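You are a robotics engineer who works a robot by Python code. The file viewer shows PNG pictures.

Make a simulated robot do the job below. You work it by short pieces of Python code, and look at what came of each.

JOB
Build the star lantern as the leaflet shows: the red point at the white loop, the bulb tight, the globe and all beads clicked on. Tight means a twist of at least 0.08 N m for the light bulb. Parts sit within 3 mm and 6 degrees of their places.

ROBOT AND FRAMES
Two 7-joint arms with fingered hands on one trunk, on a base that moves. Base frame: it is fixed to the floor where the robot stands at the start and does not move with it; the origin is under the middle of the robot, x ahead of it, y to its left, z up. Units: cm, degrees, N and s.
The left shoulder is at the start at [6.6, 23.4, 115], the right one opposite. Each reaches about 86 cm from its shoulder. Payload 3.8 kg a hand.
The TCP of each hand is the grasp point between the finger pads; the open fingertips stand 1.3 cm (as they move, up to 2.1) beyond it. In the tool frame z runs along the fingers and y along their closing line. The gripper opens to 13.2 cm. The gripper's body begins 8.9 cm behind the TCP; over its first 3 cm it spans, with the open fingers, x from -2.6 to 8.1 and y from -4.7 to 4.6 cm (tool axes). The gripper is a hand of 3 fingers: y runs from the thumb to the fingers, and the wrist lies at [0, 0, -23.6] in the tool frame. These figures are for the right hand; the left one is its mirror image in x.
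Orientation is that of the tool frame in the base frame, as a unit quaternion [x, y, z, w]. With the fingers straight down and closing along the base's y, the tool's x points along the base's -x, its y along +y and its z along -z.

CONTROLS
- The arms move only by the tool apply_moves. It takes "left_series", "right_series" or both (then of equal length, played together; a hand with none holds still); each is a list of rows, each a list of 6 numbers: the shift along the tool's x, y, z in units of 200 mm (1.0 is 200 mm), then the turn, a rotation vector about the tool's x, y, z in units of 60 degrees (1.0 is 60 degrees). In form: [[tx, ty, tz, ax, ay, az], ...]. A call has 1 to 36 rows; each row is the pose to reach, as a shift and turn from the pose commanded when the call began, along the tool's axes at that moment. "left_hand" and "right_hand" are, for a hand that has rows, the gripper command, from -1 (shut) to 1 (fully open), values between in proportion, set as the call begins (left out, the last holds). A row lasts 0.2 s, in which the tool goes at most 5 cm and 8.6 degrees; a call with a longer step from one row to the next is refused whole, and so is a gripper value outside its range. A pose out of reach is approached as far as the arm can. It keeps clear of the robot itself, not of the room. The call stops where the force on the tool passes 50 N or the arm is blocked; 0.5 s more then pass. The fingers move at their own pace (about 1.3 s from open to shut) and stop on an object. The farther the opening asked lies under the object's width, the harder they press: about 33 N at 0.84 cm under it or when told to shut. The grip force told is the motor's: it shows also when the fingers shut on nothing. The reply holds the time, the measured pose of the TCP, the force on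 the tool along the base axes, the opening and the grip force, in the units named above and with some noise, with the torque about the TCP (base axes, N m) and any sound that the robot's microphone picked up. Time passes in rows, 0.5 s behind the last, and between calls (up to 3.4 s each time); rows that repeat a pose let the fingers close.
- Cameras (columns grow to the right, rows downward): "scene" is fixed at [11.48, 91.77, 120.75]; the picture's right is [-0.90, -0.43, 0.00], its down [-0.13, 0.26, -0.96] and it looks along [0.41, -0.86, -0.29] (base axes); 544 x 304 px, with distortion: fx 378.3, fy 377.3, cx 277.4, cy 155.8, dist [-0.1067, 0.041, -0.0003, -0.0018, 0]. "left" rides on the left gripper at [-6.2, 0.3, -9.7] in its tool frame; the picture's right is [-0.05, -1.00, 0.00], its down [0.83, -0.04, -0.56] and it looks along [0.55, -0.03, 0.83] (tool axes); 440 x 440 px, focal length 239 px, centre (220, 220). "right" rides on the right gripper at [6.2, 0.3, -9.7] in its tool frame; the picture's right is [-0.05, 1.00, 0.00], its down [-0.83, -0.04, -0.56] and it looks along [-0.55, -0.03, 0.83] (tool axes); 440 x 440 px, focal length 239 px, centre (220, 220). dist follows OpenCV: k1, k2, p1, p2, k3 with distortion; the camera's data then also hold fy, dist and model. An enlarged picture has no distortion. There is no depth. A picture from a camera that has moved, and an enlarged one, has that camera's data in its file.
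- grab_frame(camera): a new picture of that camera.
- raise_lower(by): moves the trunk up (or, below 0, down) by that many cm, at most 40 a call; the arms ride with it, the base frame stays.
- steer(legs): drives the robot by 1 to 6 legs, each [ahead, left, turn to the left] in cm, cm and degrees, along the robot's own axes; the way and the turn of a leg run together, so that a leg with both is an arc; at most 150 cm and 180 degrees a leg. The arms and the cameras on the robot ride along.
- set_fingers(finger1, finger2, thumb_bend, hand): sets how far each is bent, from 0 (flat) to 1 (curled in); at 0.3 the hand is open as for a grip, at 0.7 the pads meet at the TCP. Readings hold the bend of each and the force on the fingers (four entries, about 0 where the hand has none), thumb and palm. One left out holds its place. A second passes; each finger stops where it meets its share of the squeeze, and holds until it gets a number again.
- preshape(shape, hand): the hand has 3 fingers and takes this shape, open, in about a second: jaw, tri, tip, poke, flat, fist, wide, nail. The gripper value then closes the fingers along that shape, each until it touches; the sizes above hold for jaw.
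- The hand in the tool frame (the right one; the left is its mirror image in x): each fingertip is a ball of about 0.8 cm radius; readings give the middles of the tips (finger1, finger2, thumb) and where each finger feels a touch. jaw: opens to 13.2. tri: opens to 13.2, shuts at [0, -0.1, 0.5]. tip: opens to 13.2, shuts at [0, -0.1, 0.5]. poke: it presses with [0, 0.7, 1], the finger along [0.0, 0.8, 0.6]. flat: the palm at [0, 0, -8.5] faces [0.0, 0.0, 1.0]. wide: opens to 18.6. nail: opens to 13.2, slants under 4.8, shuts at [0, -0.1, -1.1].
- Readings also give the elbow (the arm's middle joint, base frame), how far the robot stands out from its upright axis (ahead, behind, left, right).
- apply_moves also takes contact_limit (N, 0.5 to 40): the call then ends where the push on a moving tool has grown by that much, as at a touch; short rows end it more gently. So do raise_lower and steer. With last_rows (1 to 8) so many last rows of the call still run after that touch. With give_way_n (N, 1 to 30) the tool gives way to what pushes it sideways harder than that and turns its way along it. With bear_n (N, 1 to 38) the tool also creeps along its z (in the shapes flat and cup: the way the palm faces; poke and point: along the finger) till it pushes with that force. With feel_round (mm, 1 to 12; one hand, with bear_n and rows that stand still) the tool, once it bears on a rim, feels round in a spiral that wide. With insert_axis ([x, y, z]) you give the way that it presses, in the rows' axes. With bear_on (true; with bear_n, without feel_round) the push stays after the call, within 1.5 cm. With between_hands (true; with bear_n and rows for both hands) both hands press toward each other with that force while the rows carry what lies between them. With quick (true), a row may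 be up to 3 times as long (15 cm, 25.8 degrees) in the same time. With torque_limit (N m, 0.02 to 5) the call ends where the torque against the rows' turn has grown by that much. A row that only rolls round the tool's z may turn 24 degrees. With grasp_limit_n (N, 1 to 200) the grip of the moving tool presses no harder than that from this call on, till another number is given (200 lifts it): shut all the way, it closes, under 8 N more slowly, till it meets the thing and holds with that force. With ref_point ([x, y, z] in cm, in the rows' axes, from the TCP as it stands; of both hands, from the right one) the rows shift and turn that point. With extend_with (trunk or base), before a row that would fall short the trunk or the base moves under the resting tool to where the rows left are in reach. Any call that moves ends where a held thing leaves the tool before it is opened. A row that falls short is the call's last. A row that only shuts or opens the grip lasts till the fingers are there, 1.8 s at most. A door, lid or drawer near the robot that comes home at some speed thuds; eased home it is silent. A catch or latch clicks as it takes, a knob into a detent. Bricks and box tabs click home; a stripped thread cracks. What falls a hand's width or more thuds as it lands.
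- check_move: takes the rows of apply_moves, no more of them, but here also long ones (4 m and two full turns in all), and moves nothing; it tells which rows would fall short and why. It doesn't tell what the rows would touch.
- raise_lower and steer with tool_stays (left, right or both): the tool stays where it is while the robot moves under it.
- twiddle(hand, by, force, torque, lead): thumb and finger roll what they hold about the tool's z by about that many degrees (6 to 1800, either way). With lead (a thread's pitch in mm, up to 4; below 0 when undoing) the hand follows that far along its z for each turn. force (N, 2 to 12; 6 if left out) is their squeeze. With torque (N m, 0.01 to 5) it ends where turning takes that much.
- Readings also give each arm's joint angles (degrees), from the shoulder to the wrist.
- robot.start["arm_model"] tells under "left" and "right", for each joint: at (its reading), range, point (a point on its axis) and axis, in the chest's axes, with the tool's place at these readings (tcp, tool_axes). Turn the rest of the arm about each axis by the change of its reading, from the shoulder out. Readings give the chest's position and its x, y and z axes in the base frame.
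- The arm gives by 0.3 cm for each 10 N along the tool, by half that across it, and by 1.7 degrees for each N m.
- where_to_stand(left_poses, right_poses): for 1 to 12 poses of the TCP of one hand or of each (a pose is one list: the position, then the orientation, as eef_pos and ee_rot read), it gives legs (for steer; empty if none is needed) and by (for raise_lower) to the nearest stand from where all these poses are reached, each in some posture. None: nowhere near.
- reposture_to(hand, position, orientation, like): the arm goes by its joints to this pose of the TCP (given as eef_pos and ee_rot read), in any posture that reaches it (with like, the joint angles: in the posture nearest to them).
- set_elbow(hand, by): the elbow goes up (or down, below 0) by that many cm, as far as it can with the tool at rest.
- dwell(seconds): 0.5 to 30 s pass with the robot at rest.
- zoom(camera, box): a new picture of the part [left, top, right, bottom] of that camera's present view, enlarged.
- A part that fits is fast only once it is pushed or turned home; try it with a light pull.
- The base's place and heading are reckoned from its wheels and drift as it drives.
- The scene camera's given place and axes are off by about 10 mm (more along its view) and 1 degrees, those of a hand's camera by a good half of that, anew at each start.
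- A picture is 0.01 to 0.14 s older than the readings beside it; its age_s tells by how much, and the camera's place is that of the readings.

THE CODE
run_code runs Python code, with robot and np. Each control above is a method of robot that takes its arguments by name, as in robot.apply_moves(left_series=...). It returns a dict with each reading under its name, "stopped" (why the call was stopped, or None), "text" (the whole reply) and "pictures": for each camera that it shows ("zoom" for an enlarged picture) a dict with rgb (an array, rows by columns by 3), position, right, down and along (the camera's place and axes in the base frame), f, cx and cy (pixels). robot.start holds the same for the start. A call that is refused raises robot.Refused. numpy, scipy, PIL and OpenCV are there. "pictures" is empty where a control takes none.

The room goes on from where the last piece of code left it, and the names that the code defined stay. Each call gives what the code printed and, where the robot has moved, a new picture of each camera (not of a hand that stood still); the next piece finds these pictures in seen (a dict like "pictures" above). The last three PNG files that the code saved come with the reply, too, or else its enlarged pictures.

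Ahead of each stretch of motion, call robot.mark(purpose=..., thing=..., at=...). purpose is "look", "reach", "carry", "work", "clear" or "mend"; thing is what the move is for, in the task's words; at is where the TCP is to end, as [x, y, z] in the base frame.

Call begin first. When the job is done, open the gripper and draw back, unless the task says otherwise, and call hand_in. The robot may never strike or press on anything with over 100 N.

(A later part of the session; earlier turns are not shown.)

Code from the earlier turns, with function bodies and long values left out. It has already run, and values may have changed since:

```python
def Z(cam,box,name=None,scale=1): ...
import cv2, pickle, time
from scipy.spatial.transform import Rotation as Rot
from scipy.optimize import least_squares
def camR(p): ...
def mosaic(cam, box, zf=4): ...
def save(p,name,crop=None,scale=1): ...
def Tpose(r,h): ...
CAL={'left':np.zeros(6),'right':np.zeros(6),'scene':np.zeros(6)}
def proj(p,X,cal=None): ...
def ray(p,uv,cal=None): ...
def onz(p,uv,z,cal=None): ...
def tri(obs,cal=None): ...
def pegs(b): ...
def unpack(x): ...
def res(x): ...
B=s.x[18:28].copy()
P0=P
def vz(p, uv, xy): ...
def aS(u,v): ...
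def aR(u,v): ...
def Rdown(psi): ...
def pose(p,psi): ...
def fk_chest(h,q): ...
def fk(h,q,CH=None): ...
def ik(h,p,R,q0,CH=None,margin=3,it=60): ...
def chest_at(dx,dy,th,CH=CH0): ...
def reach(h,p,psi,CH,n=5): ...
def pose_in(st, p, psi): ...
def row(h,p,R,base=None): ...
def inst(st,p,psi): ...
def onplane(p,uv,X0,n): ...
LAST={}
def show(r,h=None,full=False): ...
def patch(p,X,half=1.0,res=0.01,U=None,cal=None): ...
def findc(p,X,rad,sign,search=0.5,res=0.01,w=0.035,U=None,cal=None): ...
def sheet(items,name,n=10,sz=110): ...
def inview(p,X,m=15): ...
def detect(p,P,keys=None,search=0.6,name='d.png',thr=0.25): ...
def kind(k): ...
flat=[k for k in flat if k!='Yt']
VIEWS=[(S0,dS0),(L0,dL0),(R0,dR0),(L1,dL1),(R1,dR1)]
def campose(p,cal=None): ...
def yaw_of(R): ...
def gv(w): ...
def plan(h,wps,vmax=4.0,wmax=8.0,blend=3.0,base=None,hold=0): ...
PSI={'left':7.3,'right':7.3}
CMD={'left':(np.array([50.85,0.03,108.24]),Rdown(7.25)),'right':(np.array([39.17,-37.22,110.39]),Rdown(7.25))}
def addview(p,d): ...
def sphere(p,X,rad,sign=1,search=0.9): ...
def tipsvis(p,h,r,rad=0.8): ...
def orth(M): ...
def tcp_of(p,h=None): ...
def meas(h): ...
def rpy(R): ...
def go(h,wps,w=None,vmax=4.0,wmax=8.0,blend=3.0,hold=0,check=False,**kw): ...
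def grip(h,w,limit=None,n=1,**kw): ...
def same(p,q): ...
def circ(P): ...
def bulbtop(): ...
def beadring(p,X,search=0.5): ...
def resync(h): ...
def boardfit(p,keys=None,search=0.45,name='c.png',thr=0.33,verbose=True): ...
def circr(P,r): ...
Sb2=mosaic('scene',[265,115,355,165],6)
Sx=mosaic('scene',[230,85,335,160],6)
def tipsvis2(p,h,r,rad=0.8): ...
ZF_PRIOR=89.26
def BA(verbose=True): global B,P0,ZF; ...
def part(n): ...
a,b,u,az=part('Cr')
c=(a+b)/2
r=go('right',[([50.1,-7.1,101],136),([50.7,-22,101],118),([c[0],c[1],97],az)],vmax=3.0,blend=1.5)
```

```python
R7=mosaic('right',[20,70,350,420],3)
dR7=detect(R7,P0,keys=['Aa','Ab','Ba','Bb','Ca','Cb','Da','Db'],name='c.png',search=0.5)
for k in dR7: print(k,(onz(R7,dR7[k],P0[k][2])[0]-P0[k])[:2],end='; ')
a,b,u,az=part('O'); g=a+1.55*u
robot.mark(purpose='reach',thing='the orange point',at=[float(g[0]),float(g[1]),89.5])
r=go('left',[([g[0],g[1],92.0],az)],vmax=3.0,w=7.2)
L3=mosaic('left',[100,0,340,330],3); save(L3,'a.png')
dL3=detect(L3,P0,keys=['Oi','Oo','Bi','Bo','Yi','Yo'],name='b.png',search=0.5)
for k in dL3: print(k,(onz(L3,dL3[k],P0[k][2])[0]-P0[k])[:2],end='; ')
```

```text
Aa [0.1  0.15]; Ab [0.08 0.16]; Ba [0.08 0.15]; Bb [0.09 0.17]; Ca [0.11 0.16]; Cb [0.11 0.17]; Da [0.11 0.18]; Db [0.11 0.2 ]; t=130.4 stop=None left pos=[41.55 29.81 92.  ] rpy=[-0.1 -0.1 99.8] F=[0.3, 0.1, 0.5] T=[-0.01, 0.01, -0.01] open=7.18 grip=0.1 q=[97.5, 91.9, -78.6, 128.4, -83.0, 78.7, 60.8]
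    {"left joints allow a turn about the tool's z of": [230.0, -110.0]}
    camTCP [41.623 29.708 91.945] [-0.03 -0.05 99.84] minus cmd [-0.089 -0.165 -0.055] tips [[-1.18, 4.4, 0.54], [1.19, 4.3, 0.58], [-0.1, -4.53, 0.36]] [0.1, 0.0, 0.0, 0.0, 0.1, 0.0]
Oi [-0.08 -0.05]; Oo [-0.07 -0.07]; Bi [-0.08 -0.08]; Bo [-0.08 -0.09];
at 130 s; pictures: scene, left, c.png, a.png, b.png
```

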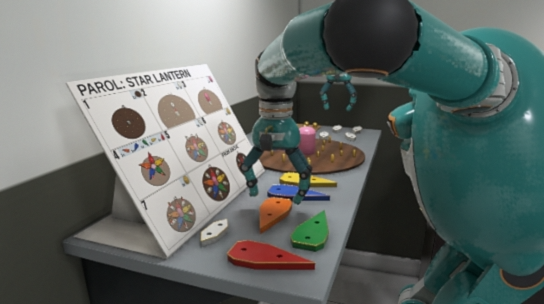

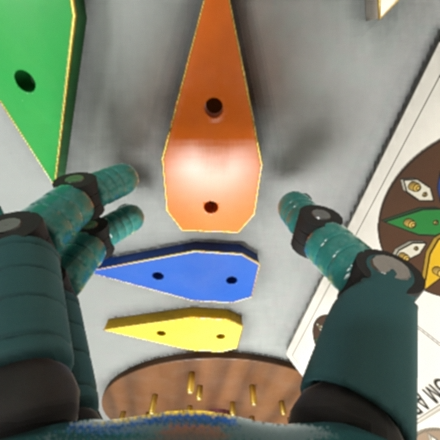

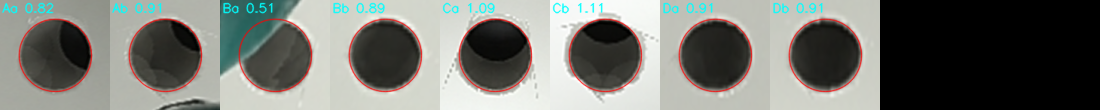

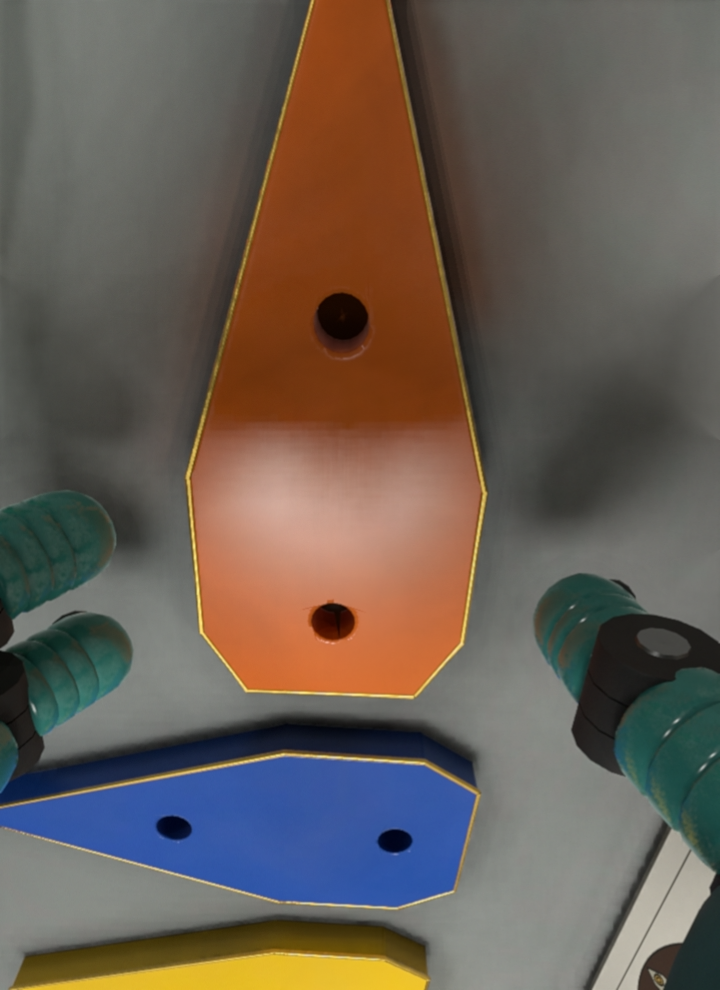

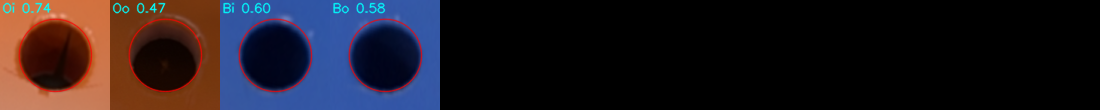

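```python
r=go('left',[([g[0],g[1]+0.05,88.8],az)],vmax=0.3,contact_limit=2)
Sb=mosaic('scene',[230,165,320,235],6); save(Sb,'b.png',scale=1.8)
```

```text
t=133.2 stop=stopped in row 12 (left hand): the force on the tool changed by as much as was asked; the commanded pose now lies on the row's line, as far along as the tool got left pos=[41.76 29.85 89.43] rpy=[-0.1 -0.1 99.8] F=[0.2, -0.1, 0.0] T=[0.04, 0.02, 0.0] open=7.19 grip=0.0 q=[94.5, 90.7, -79.8, 128.1, -86.4, 76.1, 61.3]
    {"left joints allow a turn about the tool's z of": [230.0, -110.0], 'stopped in row 12 (left hand)': "the force on the tool changed by as much as was asked; the commanded pose now lies on the row's line, as far along as the tool got"}
    camTCP [41.576 29.914 89.568] [-0.05 -0.02 99.83] minus cmd [-0.137 -0.009  0.768] tips [[-1.18, 4.4, 0.54], [1.19, 4.3, 0.58], [-0.1, -4.53, 0.36]] [0.1, 0.4, 0.0, 0.0, 0.1, 0.1]
at 133 s; pictures: scene, left, b.png
```

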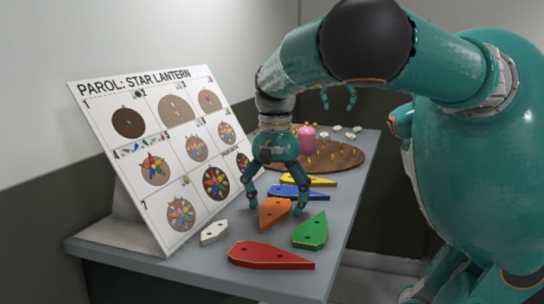

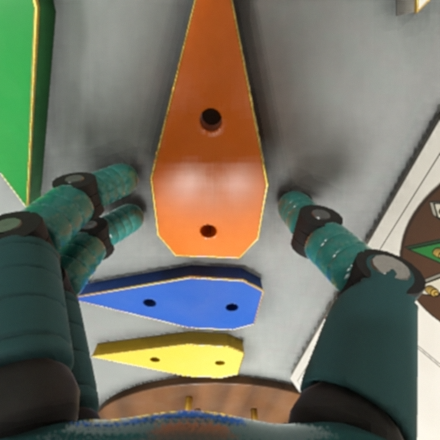

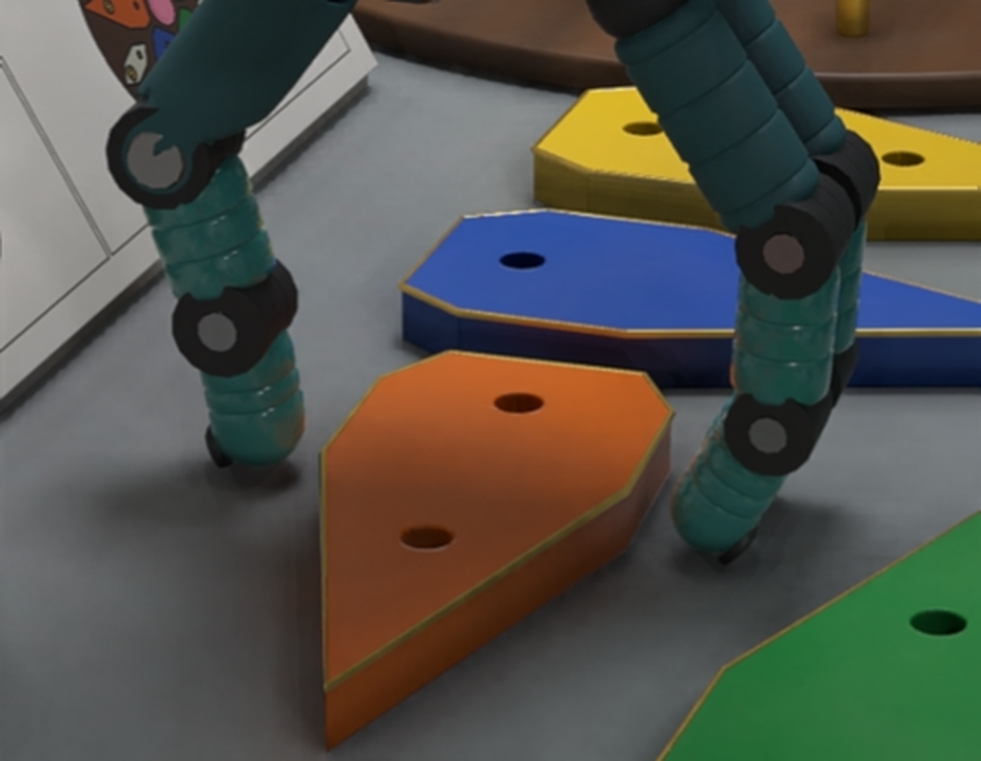

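```python
def go(h,wps,w=None,vmax=3.0,wmax=8.0,blend=3.0,hold=0,check=False,**kw):
    rows,end,ps=plan(h,wps,vmax,wmax,blend,hold=hold)
    if check:
        r=robot.check_move(**{h+'_series':rows}); print(len(rows),r['text']); return r
    a={h+'_series':rows}; a.update(kw)
    if w is not None: a[h+'_hand']=gv(w)
    P0_,R0_=CMD[h]
    r=robot.apply_moves(**a); M=meas(h); Pm=(M[0]+np.array(r[h+'_eef_pos']))/2
    if r['stopped']:
        rr=np.vstack([np.zeros(6),rows]); s=np.linspace(0,len(rr)-1,40*len(rr)); ri=np.array([np.interp(s,np.arange(len(rr)),rr[:,j]) for j in range(6)]).T
        pts=P0_+ri[:,:3]*20@R0_.T; F=np.array(r[h+'_contact_force']); tgt=Pm-np.array([0,0,F[2]*0.045 if abs(F[2])>2 else 0])
        i=np.argmin(np.linalg.norm(pts-tgt,axis=1))
        CMD[h]=(pts[i],R0_@Rot.from_rotvec(np.radians(ri[i,3:]*60)).as_matrix()); y=yaw_of(CMD[h][1]); PSI[h]=y+360*round((ps-y)/360)
    else: CMD[h]=end; PSI[h]=ps
    show(r,h); print('    camTCP',M[0],rpy(M[1]).round(2),'cmd',CMD[h][0],'mean',r.get(h+'_mean force'),'tips',r[h+'_fingertips'],r[h+'_finger forces']); return r
CMD['left']=(np.array([g[0],g[1]+0.04,89.5]),Rdown(az)); PSI['left']=az
r=grip('left',0,limit=16,n=3); print(r.get('left_touch'))
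Lq=mosaic('left',[120,70,310,280],3); save(Lq,'a.png')
dq=detect(Lq,P0,keys=['Oi','Oo'],name='b.png',search=0.5)
for k in dq: print(k,(onz(Lq,dq[k],P0[k][2])[0]-P0[k])[:2],end='; ')
```

```text
t=134.7 stop=None left pos=[41.77 29.85 89.42] rpy=[ -0.2  -0.1 100. ] F=[0.3, -0.2, 0.6] T=[0.01, 0.02, -0.01] open=5.12 grip=16.1 q=[94.5, 90.8, -79.8, 128.2, -86.5, 76.1, 61.3]
    {"left joints allow a turn about the tool's z of": [230.0, -110.0]}
    camTCP [41.585 29.915 89.558] [-0.1  -0.02 99.84] tips [[-1.2, 3.48, 0.48], [1.19, 3.42, 0.53], [-0.02, -3.34, 0.37]] [7.8, 7.3, 0.1, 0.0, 14.7, 0.0]
[[-1.06, 2.94, 0.56], [1.25, 2.93, 0.51], [0.0, -2.72, 0.44]]
Oi [-0.19 -0.03]; Oo [-0.16  0.02];
at 135 s; pictures: scene, left, a.png, b.png
```

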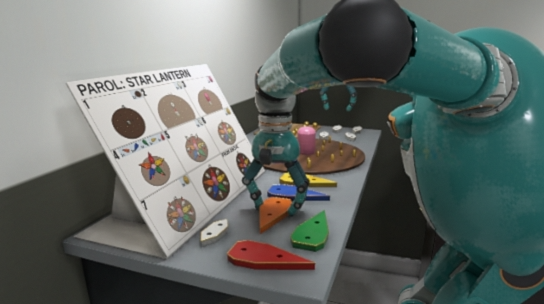

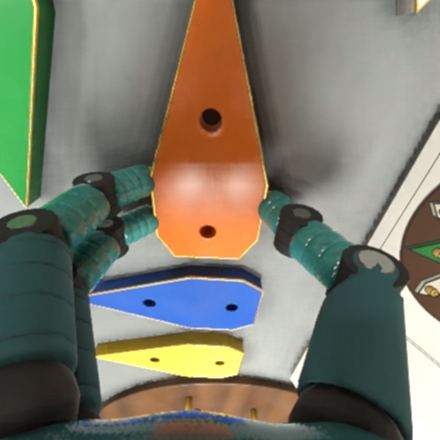

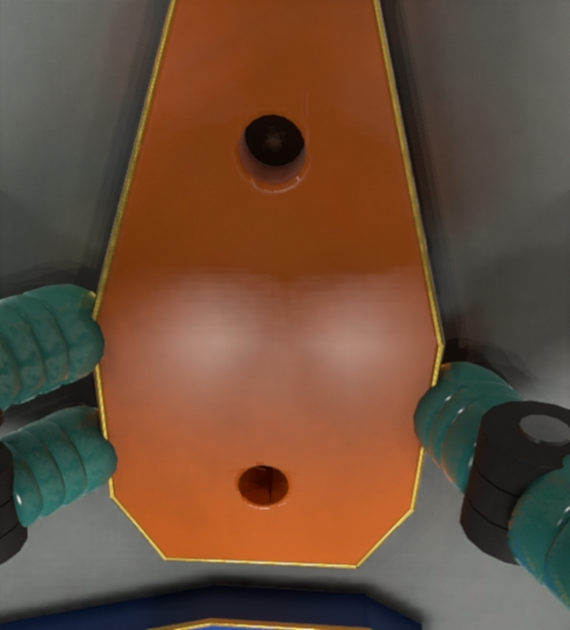

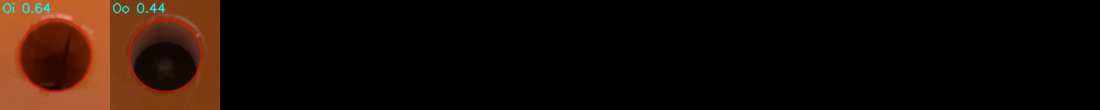

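```python
def plan(h,wps,vmax=3.0,wmax=8.0,blend=3.0,base=None,hold=0):
    Pc,Rc=base or CMD[h]; ps0=yaw_of(Rc); ps0+=360*round((PSI[h]-ps0)/360)
    t0=np.degrees(Rot.from_matrix(Rc@Rdown(ps0).T).as_rotvec())
    K=[np.r_[Pc,ps0,t0]]+[np.r_[w[0],w[1],(w[2] if len(w)>2 else np.zeros(3))] for w in wps]; K=np.array(K,float)
    pts=[K[0]]; corner=[]
    for i in range(1,len(K)-1):
        a,b,c=K[i-1],K[i],K[i+1]; la=np.linalg.norm((b-a)[:3])+1e-9; lc=np.linalg.norm((c-b)[:3])+1e-9
        p0=b+(a-b)*min(blend/la,0.5); p1=b+(c-b)*min(blend/lc,0.5)
        for s in np.linspace(0,1,12): pts.append((1-s)**2*p0+2*s*(1-s)*b+s*s*p1)
    pts.append(K[-1]); pts=np.array(pts)
    d=np.diff(pts,axis=0); c=np.maximum(np.linalg.norm(d[:,:3],axis=1)/vmax,np.linalg.norm(d[:,3:],axis=1)/wmax)+1e-9; S=np.r_[0,np.cumsum(c)]
    # dense resampling and a speed profile with bounded acceleration (slows in bends and at both ends)
    s=np.linspace(0,S[-1],400); Q=np.array([np.interp(s,S,pts[:,j]) for j in range(7)]).T; ds=s[1]
    acc=0.9 # cm per row per row
    T1=np.gradient(Q[:,:3],ds,axis=0); from scipy.ndimage import gaussian_filter1d as gf
    T2=np.linalg.norm(np.gradient(gf(T1,max(1,0.25/ds),axis=0,mode='nearest'),ds,axis=0),axis=1)
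    v=np.minimum(1,np.sqrt(acc/np.maximum(T2,1e-6))); v=np.maximum(v,0.35)
    a=min(acc/vmax,1.0); a=min(a,0.5) if abs(K[-1,3]-K[0,3])>15 else a
    v[0]=min(v[0],a*0.6); v[-1]=min(v[-1],a*0.4)
    for i in range(1,len(v)): v[i]=min(v[i],np.sqrt(v[i-1]**2+2*a*ds))
    for i in range(len(v)-2,-1,-1): v[i]=min(v[i],np.sqrt(v[i+1]**2+2*a*0.7*ds))
    t=np.r_[0,np.cumsum(ds/((v[1:]+v[:-1])/2))]; n=max(1,int(np.ceil(t[-1])))
    tt=np.arange(1,n+1)/n*t[-1]; Q=np.array([np.interp(tt,t,Q[:,j]) for j in range(7)]).T
    poses=[(q[:3],Rot.from_rotvec(np.radians(q[4:])).as_matrix()@Rdown(q[3])) for q in Q]
    poses+= [poses[-1]]*hold
    return [row(h,p,R,(Pc,Rc)) for p,R in poses],poses[-1],Q[-1,3]
B[:3]=[50.04,-7.15,6.72]
def slot(k,rad):
    az=B[2]+36*k; return np.r_[B[0]+rad*np.cos(np.radians(az)),B[1]+rad*np.sin(np.radians(az))],az
xy,sa=slot(2,5.21+1.55)
W=[([g[0],g[1],95.0],az),([xy[0],xy[1],93.4],sa)]
rows,end,ps=plan('left',W,vmax=3.5,blend=2.5); print(np.array([CMD['left'][0]+CMD['left'][1]@np.array(x[:3])*20 for x in rows]))
go('left',W,vmax=3.5,blend=2.5,check=True)
robot.mark(purpose='carry',thing='the orange point',at=[float(xy[0]),float(xy[1]),90.5])
r=go('left',W,vmax=3.5,blend=2.5)
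L4=mosaic('left',[0,0,440,330],3); save(L4,'a.png')
b4,d4=boardfit(L4)
```

```text
[[41.712 29.906 90.446]
 [41.712 29.893 92.217]
 [41.798 29.613 93.869]
 [42.115 28.605 94.748]
 [42.676 26.839 94.84 ]
 [43.493 24.264 94.705]
 [44.506 21.075 94.537]
 [45.53  17.848 94.367]
 [46.555 14.621 94.197]
 [47.58  11.394 94.027]
 [48.602  8.173 93.858]
 [49.512  5.309 93.707]
 [50.242  3.007 93.586]
 [50.794  1.269 93.494]
 [51.168  0.093 93.432]
 [51.362 -0.521 93.4  ]]
16 every row is in reach
left fingertips at the last pose, as now bent (base frame): [[48.1, 1.3, 92.8], [47.6, -1.0, 92.8], [54.5, -1.2, 92.9]]
t=138.3 stop=None left pos=[51.18 -0.53 93.31] rpy=[ 0.   0.  78.6] F=[0.4, 0.4, 0.2] T=[-0.01, -0.03, -0.01] open=5.04 grip=16.2 q=[112.1, 35.2, -77.5, 96.3, -83.5, 87.0, 66.3]
    {"left joints allow a turn about the tool's z of": [230.0, -150.0]}
    camTCP [51.275 -0.56  93.371] [-0.06 -0.08 78.57] cmd [51.362 -0.521 93.4  ] mean None tips [[-1.2, 3.48, 0.48], [1.19, 3.42, 0.53], [-0.02, -3.34, 0.37]] [7.5, 7.4, 0.0, 0.0, 14.9, 0.1]
board [ 0.02   0.114 -0.091 -0.072] n 5 ['1i', '1o', '3i', '3o', '4i'] rms 0.007
at 138 s; pictures: scene, left, a.png, c.png
```

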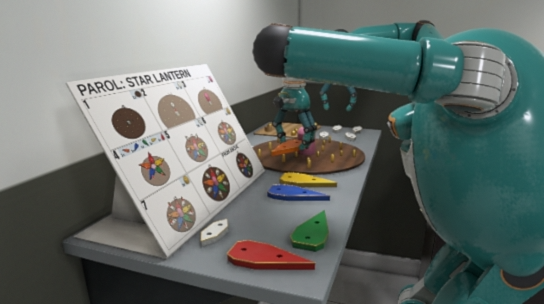

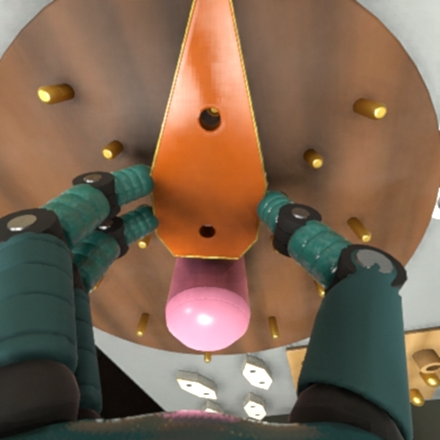

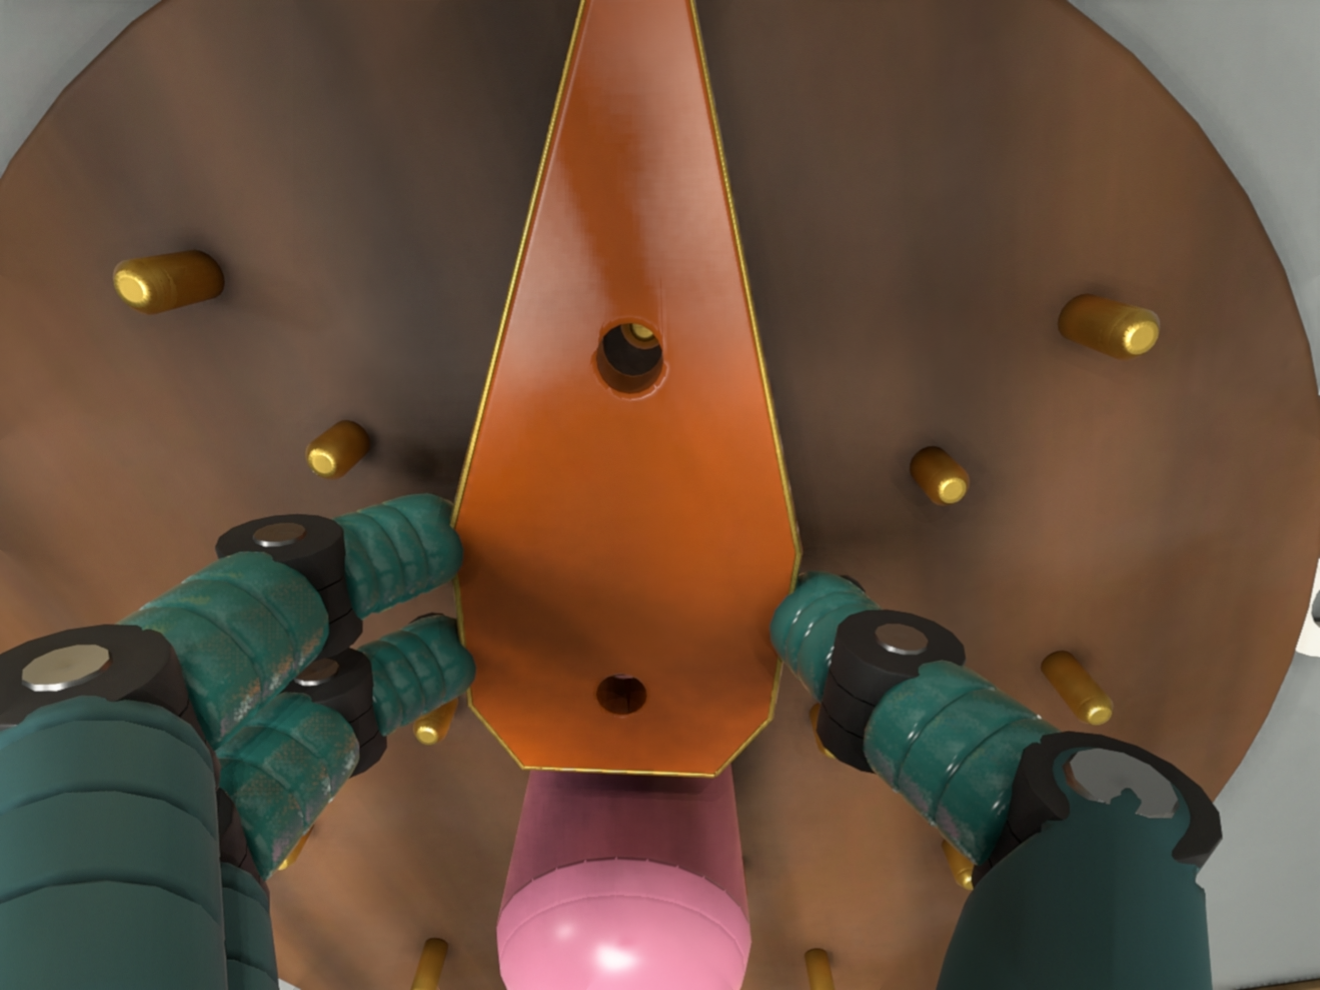

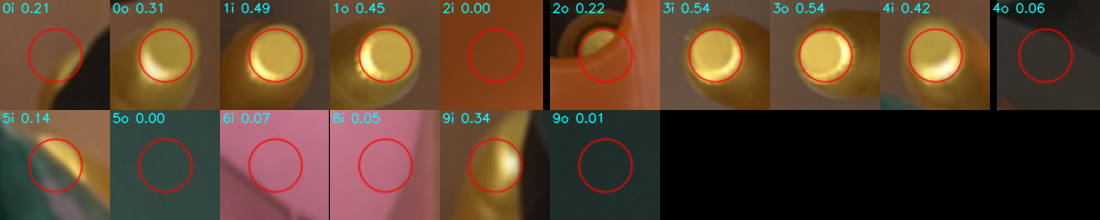

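```python
def align(h,k,p,b,offs,name='b.png'):
    """offs: distances of inner and outer hole from TCP along the slot's outward direction"""
    P,R=tcp_of(p); az=np.radians(b[2]+36*k); u=np.array([np.cos(az),np.sin(az),0])
    z=P[2]-0.27; uvs=[];it=[]
    for o in offs:
        X=P+o*u; X[2]=z; uv,sc,Xn,vis=findc(p,X,0.48,-1,0.45,w=0.025); uvs.append(uv); it.append((f'{sc:.2f}',vis))
    sheet(it,name,2,200)
    Q=pegs(b); pi,po=Q[f'{k}i'],Q[f'{k}o']; sp=np.linalg.norm((po-pi)[:2])
    H=onz(p,uvs,z); s0=np.linalg.norm(H[1]-H[0]); C,_=campose(p); z2=C[2]-(C[2]-z)*sp/s0
    zz=(z+z2)/2; H=onz(p,uvs,zz)
    da=np.degrees(np.arctan2(*(po-pi)[[1,0]])-np.arctan2(*(H[1]-H[0])[[1,0]])); da=(da+180)%360-180
    Rz=Rot.from_euler('z',da,degrees=True).as_matrix()
    Pn=(pi+po)/2+Rz@(P-H.mean(0)); d=(Pn-P)[:2]
    print('hole z',z.round(2),z2.round(2),'err inner',(pi-H[0])[:2],'outer',(po-H[1])[:2],'-> shift',d,'turn',da.round(2))
    return d,da
d,da=align('left',2,L4,b4,(-1.55,4.27))
```

```text
hole z 93.1 93.19 err inner [0.22 0.11] outer [0.182 0.094] -> shift [0.209 0.101] turn 0.33
at 138 s; pictures: b.png
```

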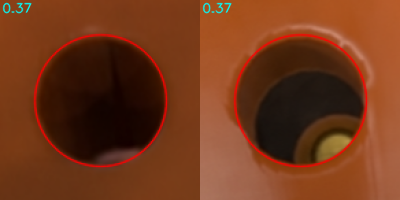

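```python
def lower(h,d,da,zend=90.2,lim=3,vmax=0.4):
    P=CMD[h][0]; xy=P[:2]+d; ps=PSI[h]+da
    return go(h,[([xy[0],xy[1],P[2]-0.25],ps),([xy[0],xy[1],zend],ps)],vmax=vmax,blend=0.15,contact_limit=lim)
r=lower('left',d,da)
Lq=mosaic('left',[100,70,330,280],3); save(Lq,'a.png')
Sb=mosaic('scene',[245,120,335,175],6); save(Sb,'b.png',scale=2)
```

```text
t=140.8 stop=stopped in row 9 (left hand): the force on the tool changed by as much as was asked; the commanded pose now lies on the row's line, as far along as the tool got left pos=[51.49 -0.41 90.47] rpy=[ 0.   0.  78.6] F=[0.2, 0.3, -0.1] T=[0.0, 0.05, 0.0] open=5.05 grip=16.1 q=[109.6, 34.4, -79.2, 96.0, -86.3, 84.8, 66.1]
    {"left joints allow a turn about the tool's z of": [230.0, -100.0], 'stopped in row 9 (left hand)': "the force on the tool changed by as much as was asked; the commanded pose now lies on the row's line, as far along as the tool got"}
    camTCP [51.561 -0.533 90.363] [-0.02 -0.06 78.61] cmd [51.571 -0.42  90.418] mean None tips [[-1.2, 3.48, 0.48], [1.19, 3.42, 0.53], [-0.02, -3.34, 0.37]] [8.0, 7.6, 0.0, 0.0, 15.0, 0.0]
at 141 s; pictures: scene, left, a.png, b.png
```

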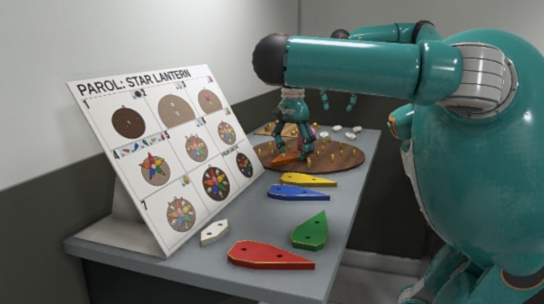

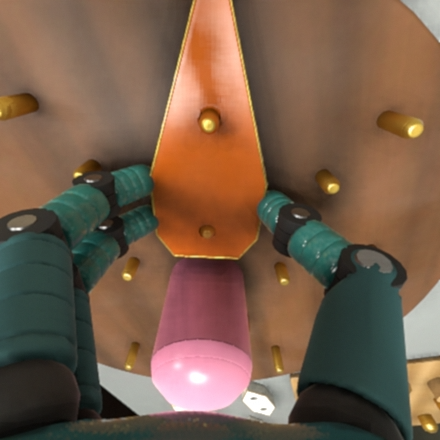

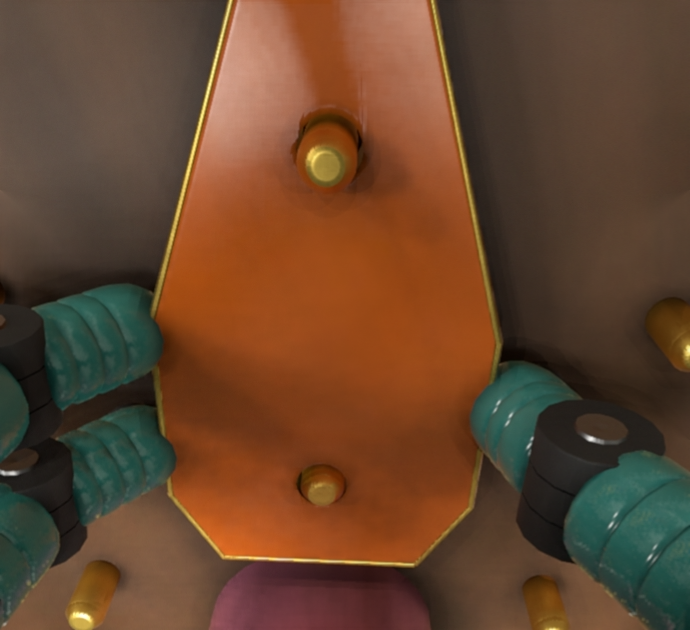

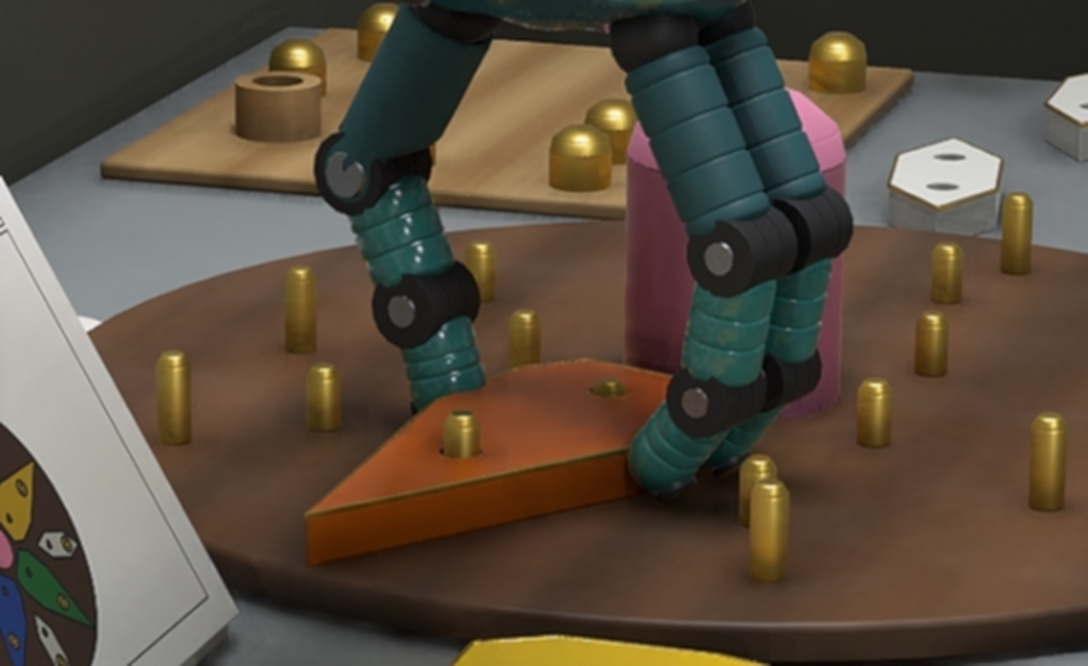

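```python
def go2(h,wps,w,pre=1,vmax=3.5,wmax=8.0,blend=2.0,check=False,**kw):
    """open the hand, and after pre still rows run the path"""
    rows,end,ps=plan(h,wps,vmax,wmax,blend); rows=[[0.]*6]*pre+rows
    if check: r=robot.check_move(**{h+'_series':rows}); print(len(rows),r['text']); return 'every row' in r['text']
    r=robot.apply_moves(**{h+'_series':rows,h+'_hand':gv(w)},**kw); M=meas(h)
    if r['stopped']: resync(h)
    else: CMD[h]=end; PSI[h]=ps
    show(r,h); print('    camTCP',M[0],rpy(M[1]).round(2),'cmd',CMD[h][0],'tips',r[h+'_fingertips']); return r
def look_part(h,n,box=(100,40,340,300)):
    p=mosaic(h,list(box),3); ks=[n+'i',n+'o'] if len(n)==1 else [n[0]+'a',n[0]+'b']
    d=detect(p,P0,keys=ks,name='b.png',search=0.5); H=onz(p,[d[k] for k in ks],ZF); P,R=tcp_of(p)
    u=(H[1]-H[0])/np.linalg.norm(H[1]-H[0]); g=H[0]+1.55*u if len(n)==1 else H.mean(0)
    da=(np.degrees(np.arctan2(u[1],u[0]))-yaw_of(R)+90)%180-90
    print('holes',H[:,:2].ravel(),'spacing',np.linalg.norm(H[1]-H[0]).round(3),'grip-TCP',(g-P)[:2],'turn',da.round(2)); save(p,'a.png')
    return (g-P)[:2],da
a,b,u,az=part('B'); az%=360; g=a+1.55*u
P=CMD['left'][0]
W=[([P[0],P[1],95.5],PSI['left']),([g[0],g[1]-3,94.5],az-8),([g[0],g[1],92.0],az)]
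if go2('left',W,6.4,check=True):
    robot.mark(purpose='reach',thing='the blue point',at=[float(g[0]),float(g[1]),89.55])
    r=go2('left',W,6.4); d,da=look_part('left','B')
```

```text
21 every row is in reach
left fingertips at the last pose, as now bent (base frame): [[42.6, 18.2, 91.5], [45.0, 18.6, 91.5], [42.9, 25.1, 91.6]]
t=146.2 stop=None left pos=[43.38 21.82 91.99] rpy=[   0.1    0.2 -172.4] F=[-0.3, -0.1, -0.2] T=[0.0, -0.03, 0.03] open=6.37 grip=0.0 q=[103.2, 78.1, -80.0, 127.8, -83.7, 80.2, 162.5]
    {"left joints allow a turn about the tool's z of": [330.0, -10.0]}
    camTCP [43.357 21.626 92.099] [   0.1     0.27 -172.43] cmd [43.373 21.865 92.   ] tips [[-1.19, 3.99, 0.47], [1.2, 3.97, 0.48], [-0.05, -4.1, 0.36]]
holes [44.789 21.783 38.99  21.033] spacing 5.847 grip-TCP [-0.106 -0.042] turn -0.2
at 146 s; pictures: scene, left, b.png, a.png
```

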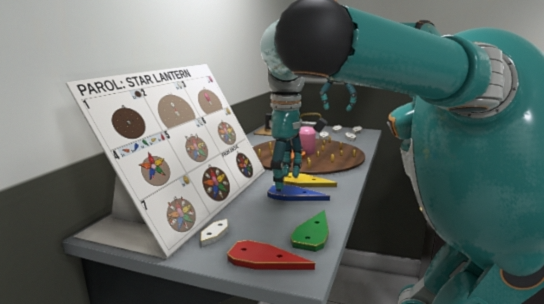

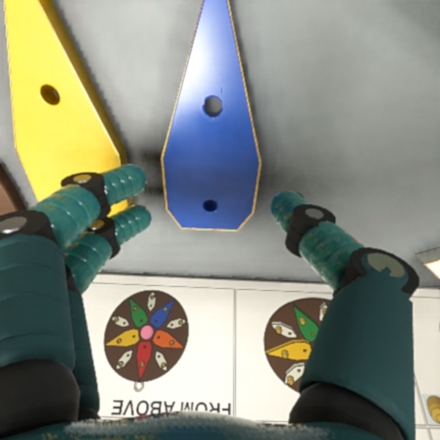

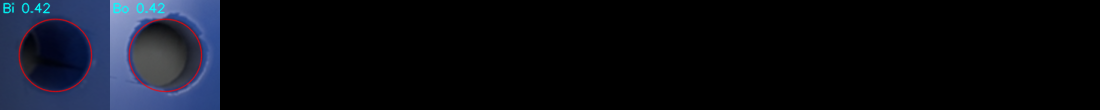

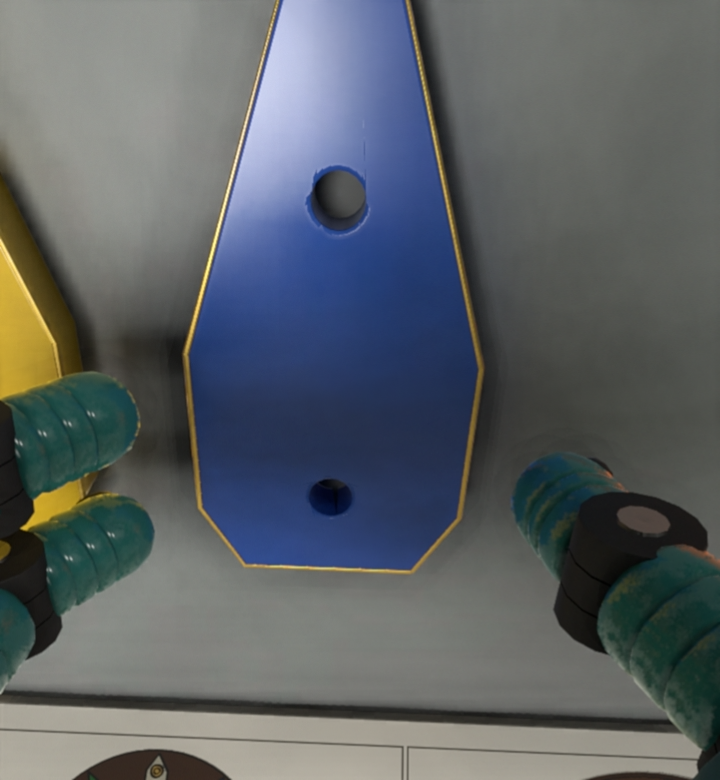

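```python
def pick(h,d,da,z=89.52,limit=16):
    P=CMD[h][0]; xy=P[:2]+d
    r=go(h,[([xy[0],xy[1],P[2]-0.6],PSI[h]+da),([xy[0],xy[1],z],PSI[h]+da)],vmax=0.5,blend=0.3,contact_limit=3)
    if r['stopped'] and CMD[h][0][2]>z+0.25: print('STOPPED HIGH'); return None
    r=grip(h,0,limit=limit,n=2); print(r.get(h+'_touch')); return r
def carry_point(name,k,psi_off=0,zc=95.0,via=None):
    xy,sa=slot(k,5.21+1.55); sa+=psi_off; P=CMD['left'][0]
    W=[([P[0],P[1],zc],PSI['left'])]+(via or [])+[([xy[0],xy[1],93.3],sa)]
    c=go('left',W,vmax=3.5,blend=2.5,check=True)
    if 'every row' not in c['text']: return None
    robot.mark(purpose='carry',thing=name,at=[float(xy[0]),float(xy[1]),90.45])
    r=go('left',W,vmax=3.5,blend=2.5)
    p=mosaic('left',[0,0,440,330],3); save(p,'a.png',scale=0.7)
    b,_=boardfit(p,thr=0.28); return align('left',k,p,b,(-1.55,4.27))
r=pick('left',d*[1,0],0)
if r and 4.8<r['left_opening']<5.6: d,da=carry_point('the blue point',4)
```

```text
t=147.8 stop=None left pos=[43.28 21.87 89.69] rpy=[   0.1    0.2 -172.5] F=[-0.4, 0.9, -0.3] T=[-0.01, 0.01, 0.0] open=6.37 grip=0.1 q=[103.7, 77.8, -83.9, 128.5, -86.5, 77.1, 163.4]
    {"left joints allow a turn about the tool's z of": [330.0, -10.0]}
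    camTCP [43.234 21.849 89.649] [   0.02    0.27 -172.43] cmd [43.267 21.865 89.52 ] mean None tips [[-1.19, 3.99, 0.47], [1.2, 3.97, 0.48], [-0.05, -4.1, 0.36]] [0.0, 0.1, 0.1, 0.1, 0.0, 0.1]
t=149.2 stop=None left pos=[43.29 21.86 89.69] rpy=[   0.1    0.2 -172.5] F=[-0.2, -0.3, 0.2] T=[0.0, -0.02, 0.04] open=5.09 grip=16.3 q=[103.7, 77.8, -83.9, 128.5, -86.5, 77.1, 163.4]
    {"left joints allow a turn about the tool's z of": [330.0, -10.0]}
    camTCP [43.245 21.849 89.639] [   0.02    0.27 -172.44] tips [[-1.12, 3.43, 0.47], [1.2, 3.38, 0.47], [0.01, -3.37, 0.34]] [7.2, 7.2, 0.1, 0.0, 14.7, 0.0]
[[-1.24, 2.89, 0.56], [1.1, 2.74, 0.53], [-0.03, -2.68, 0.43]]
14 every row is in reach
left fingertips at the last pose, as now bent (base frame): [[41.3, -6.2, 92.8], [43.4, -7.4, 92.8], [45.7, -0.9, 92.9]]
t=152.3 stop=None left pos=[44.06 -3.82 93.38] rpy=[ -0.1  -0.1 150.3] F=[0.3, 1.3, -0.1] T=[0.0, -0.01, 0.01] open=5.08 grip=16.3 q=[116.4, 32.8, -79.6, 107.8, -81.5, 83.5, 152.5]
    {"left joints allow a turn about the tool's z of": [320.0, -20.0]}
    camTCP [44.055 -3.947 93.352] [ -0.04  -0.17 150.41] cmd [44.144 -3.844 93.3  ] mean None tips [[-1.12, 3.43, 0.47], [1.2, 3.38, 0.47], [0.01, -3.37, 0.34]] [7.4, 7.4, 0.0, 0.1, 14.8, 0.0]
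board [-0.112 -0.034 -0.142 -0.063] n 8 ['1i', '2o', '3i', '3o', '4o', '5i', '5o', '6i'] rms 0.017
hole z 93.08 93.19 err inner [0.048 0.073] outer [0.081 0.072] -> shift [0.063 0.069] turn -0.15
at 152 s; pictures: scene, left, a.png, c.png, b.png
```

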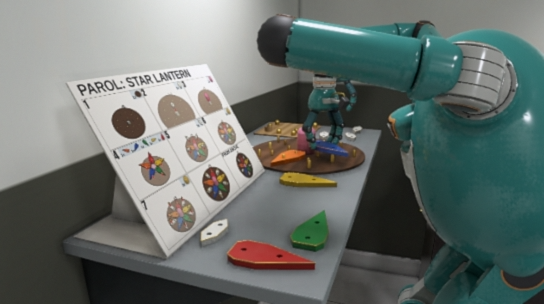

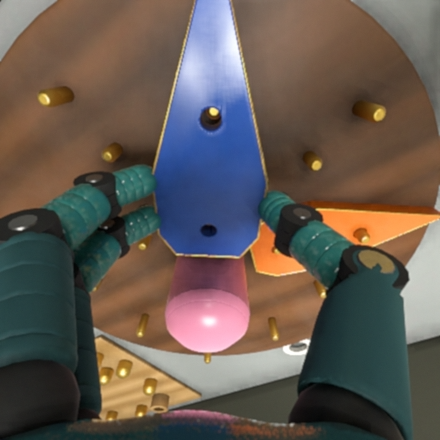

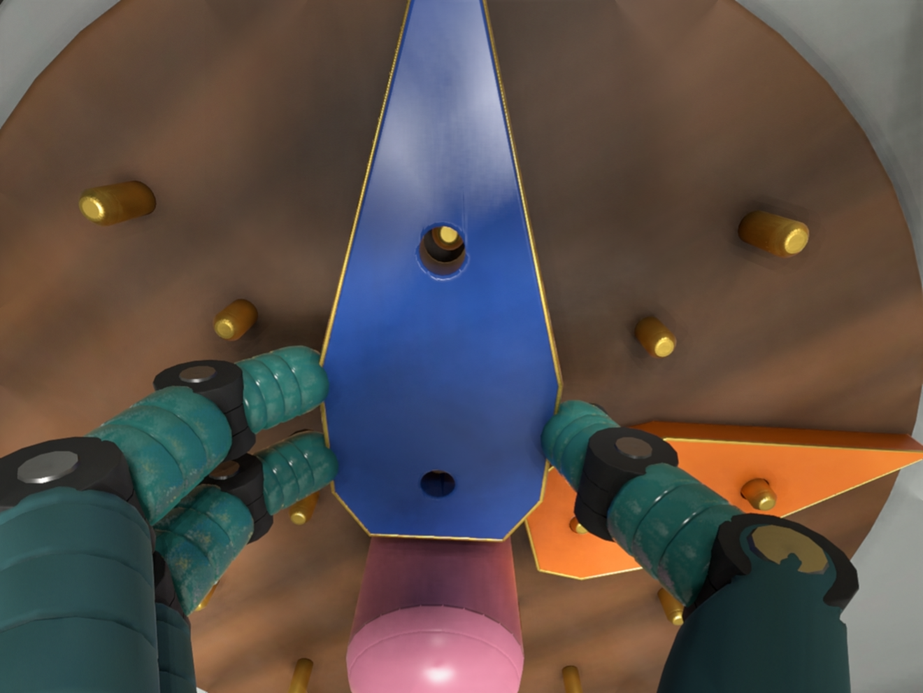

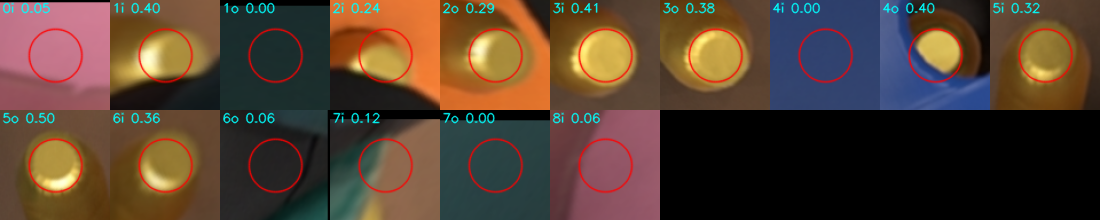

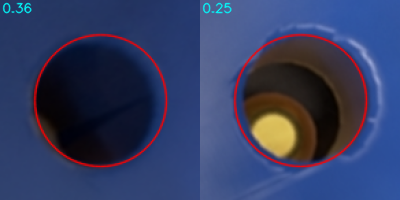

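```python
r=lower('left',np.array([0.04,0.08]),0)
Lq=mosaic('left',[100,70,330,280],3); save(Lq,'a.png')
```

```text
t=154.8 stop=stopped in row 9 (left hand): the force on the tool changed by as much as was asked; the commanded pose now lies on the row's line, as far along as the tool got left pos=[44.13 -3.83 90.48] rpy=[  0.1   0.  150.5] F=[0.1, -0.3, -0.2] T=[-0.04, -0.01, 0.0] open=5.09 grip=15.3 q=[113.9, 32.0, -81.7, 108.0, -84.8, 81.5, 153.0]
    {"left joints allow a turn about the tool's z of": [320.0, -20.0], 'stopped in row 9 (left hand)': "the force on the tool changed by as much as was asked; the commanded pose now lies on the row's line, as far along as the tool got"}
    camTCP [44.104 -3.864 90.512] [  0.09  -0.07 150.52] cmd [44.184 -3.764 90.496] mean None tips [[-1.12, 3.43, 0.47], [1.2, 3.38, 0.47], [0.01, -3.37, 0.34]] [7.8, 7.7, 0.0, 0.0, 15.4, 0.1]
at 155 s; pictures: scene, left, a.png
```

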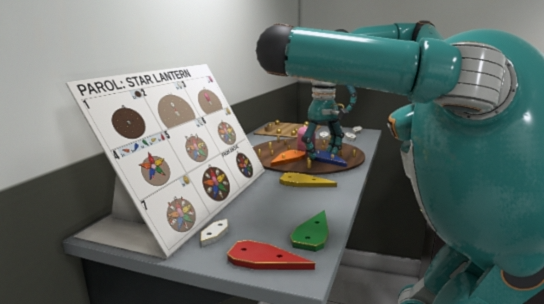

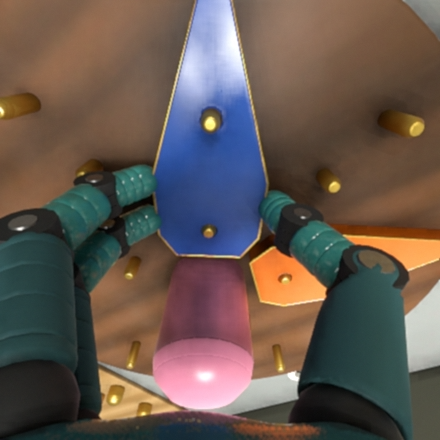

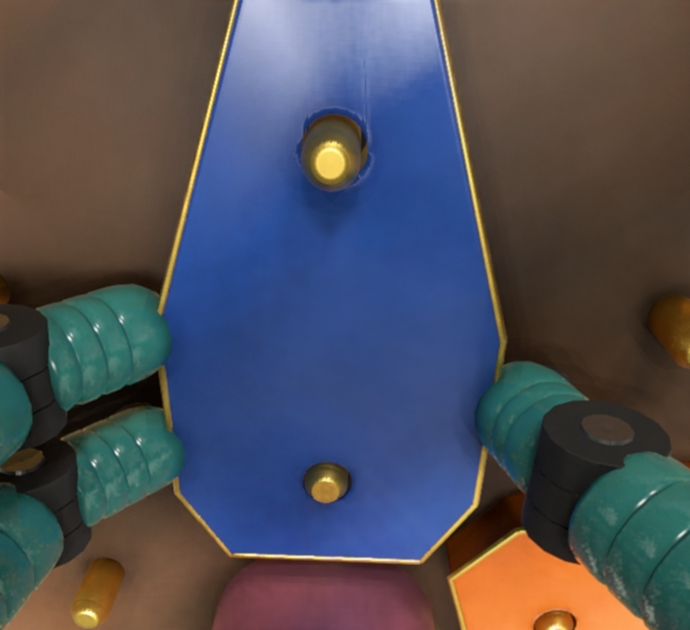

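```python
a,b,u,az=part('G'); az+=180; g=a+1.55*u
P=CMD['left'][0]
W=[([P[0],P[1],95.5],PSI['left']),([g[0]+1,g[1]-3,94.5],az+4),([g[0],g[1],92.0],az)]
if go2('left',W,6.6,check=True):
    robot.mark(purpose='reach',thing='the green point',at=[float(g[0]),float(g[1]),89.5])
    r=go2('left',W,6.6); d,da=look_part('left','G',(100,60,340,340))
```

```text
20 every row is in reach
left fingertips at the last pose, as now bent (base frame): [[28.1, 38.5, 91.5], [28.3, 36.1, 91.5], [35.0, 37.9, 91.6]]
t=160.0 stop=None left pos=[31.61 37.59 91.98] rpy=[ 0.   0.3 94.6] F=[0.6, 0.2, 0.4] T=[0.0, 0.04, -0.02] open=6.54 grip=0.0 q=[92.5, 119.0, -81.2, 139.5, -80.7, 71.9, 38.4]
    {"left joints allow a turn about the tool's z of": [210.0, -130.0]}
    camTCP [31.689 37.534 91.984] [ 0.1   0.22 94.64] cmd [31.636 37.537 92.   ] tips [[-1.18, 4.1, 0.54], [1.21, 4.14, 0.43], [0.02, -4.2, 0.32]]
holes [31.471 39.002 31.985 33.203] spacing 5.822 grip-TCP [-0.08  -0.076] turn 0.42
at 160 s; pictures: scene, left, b.png, a.png
```

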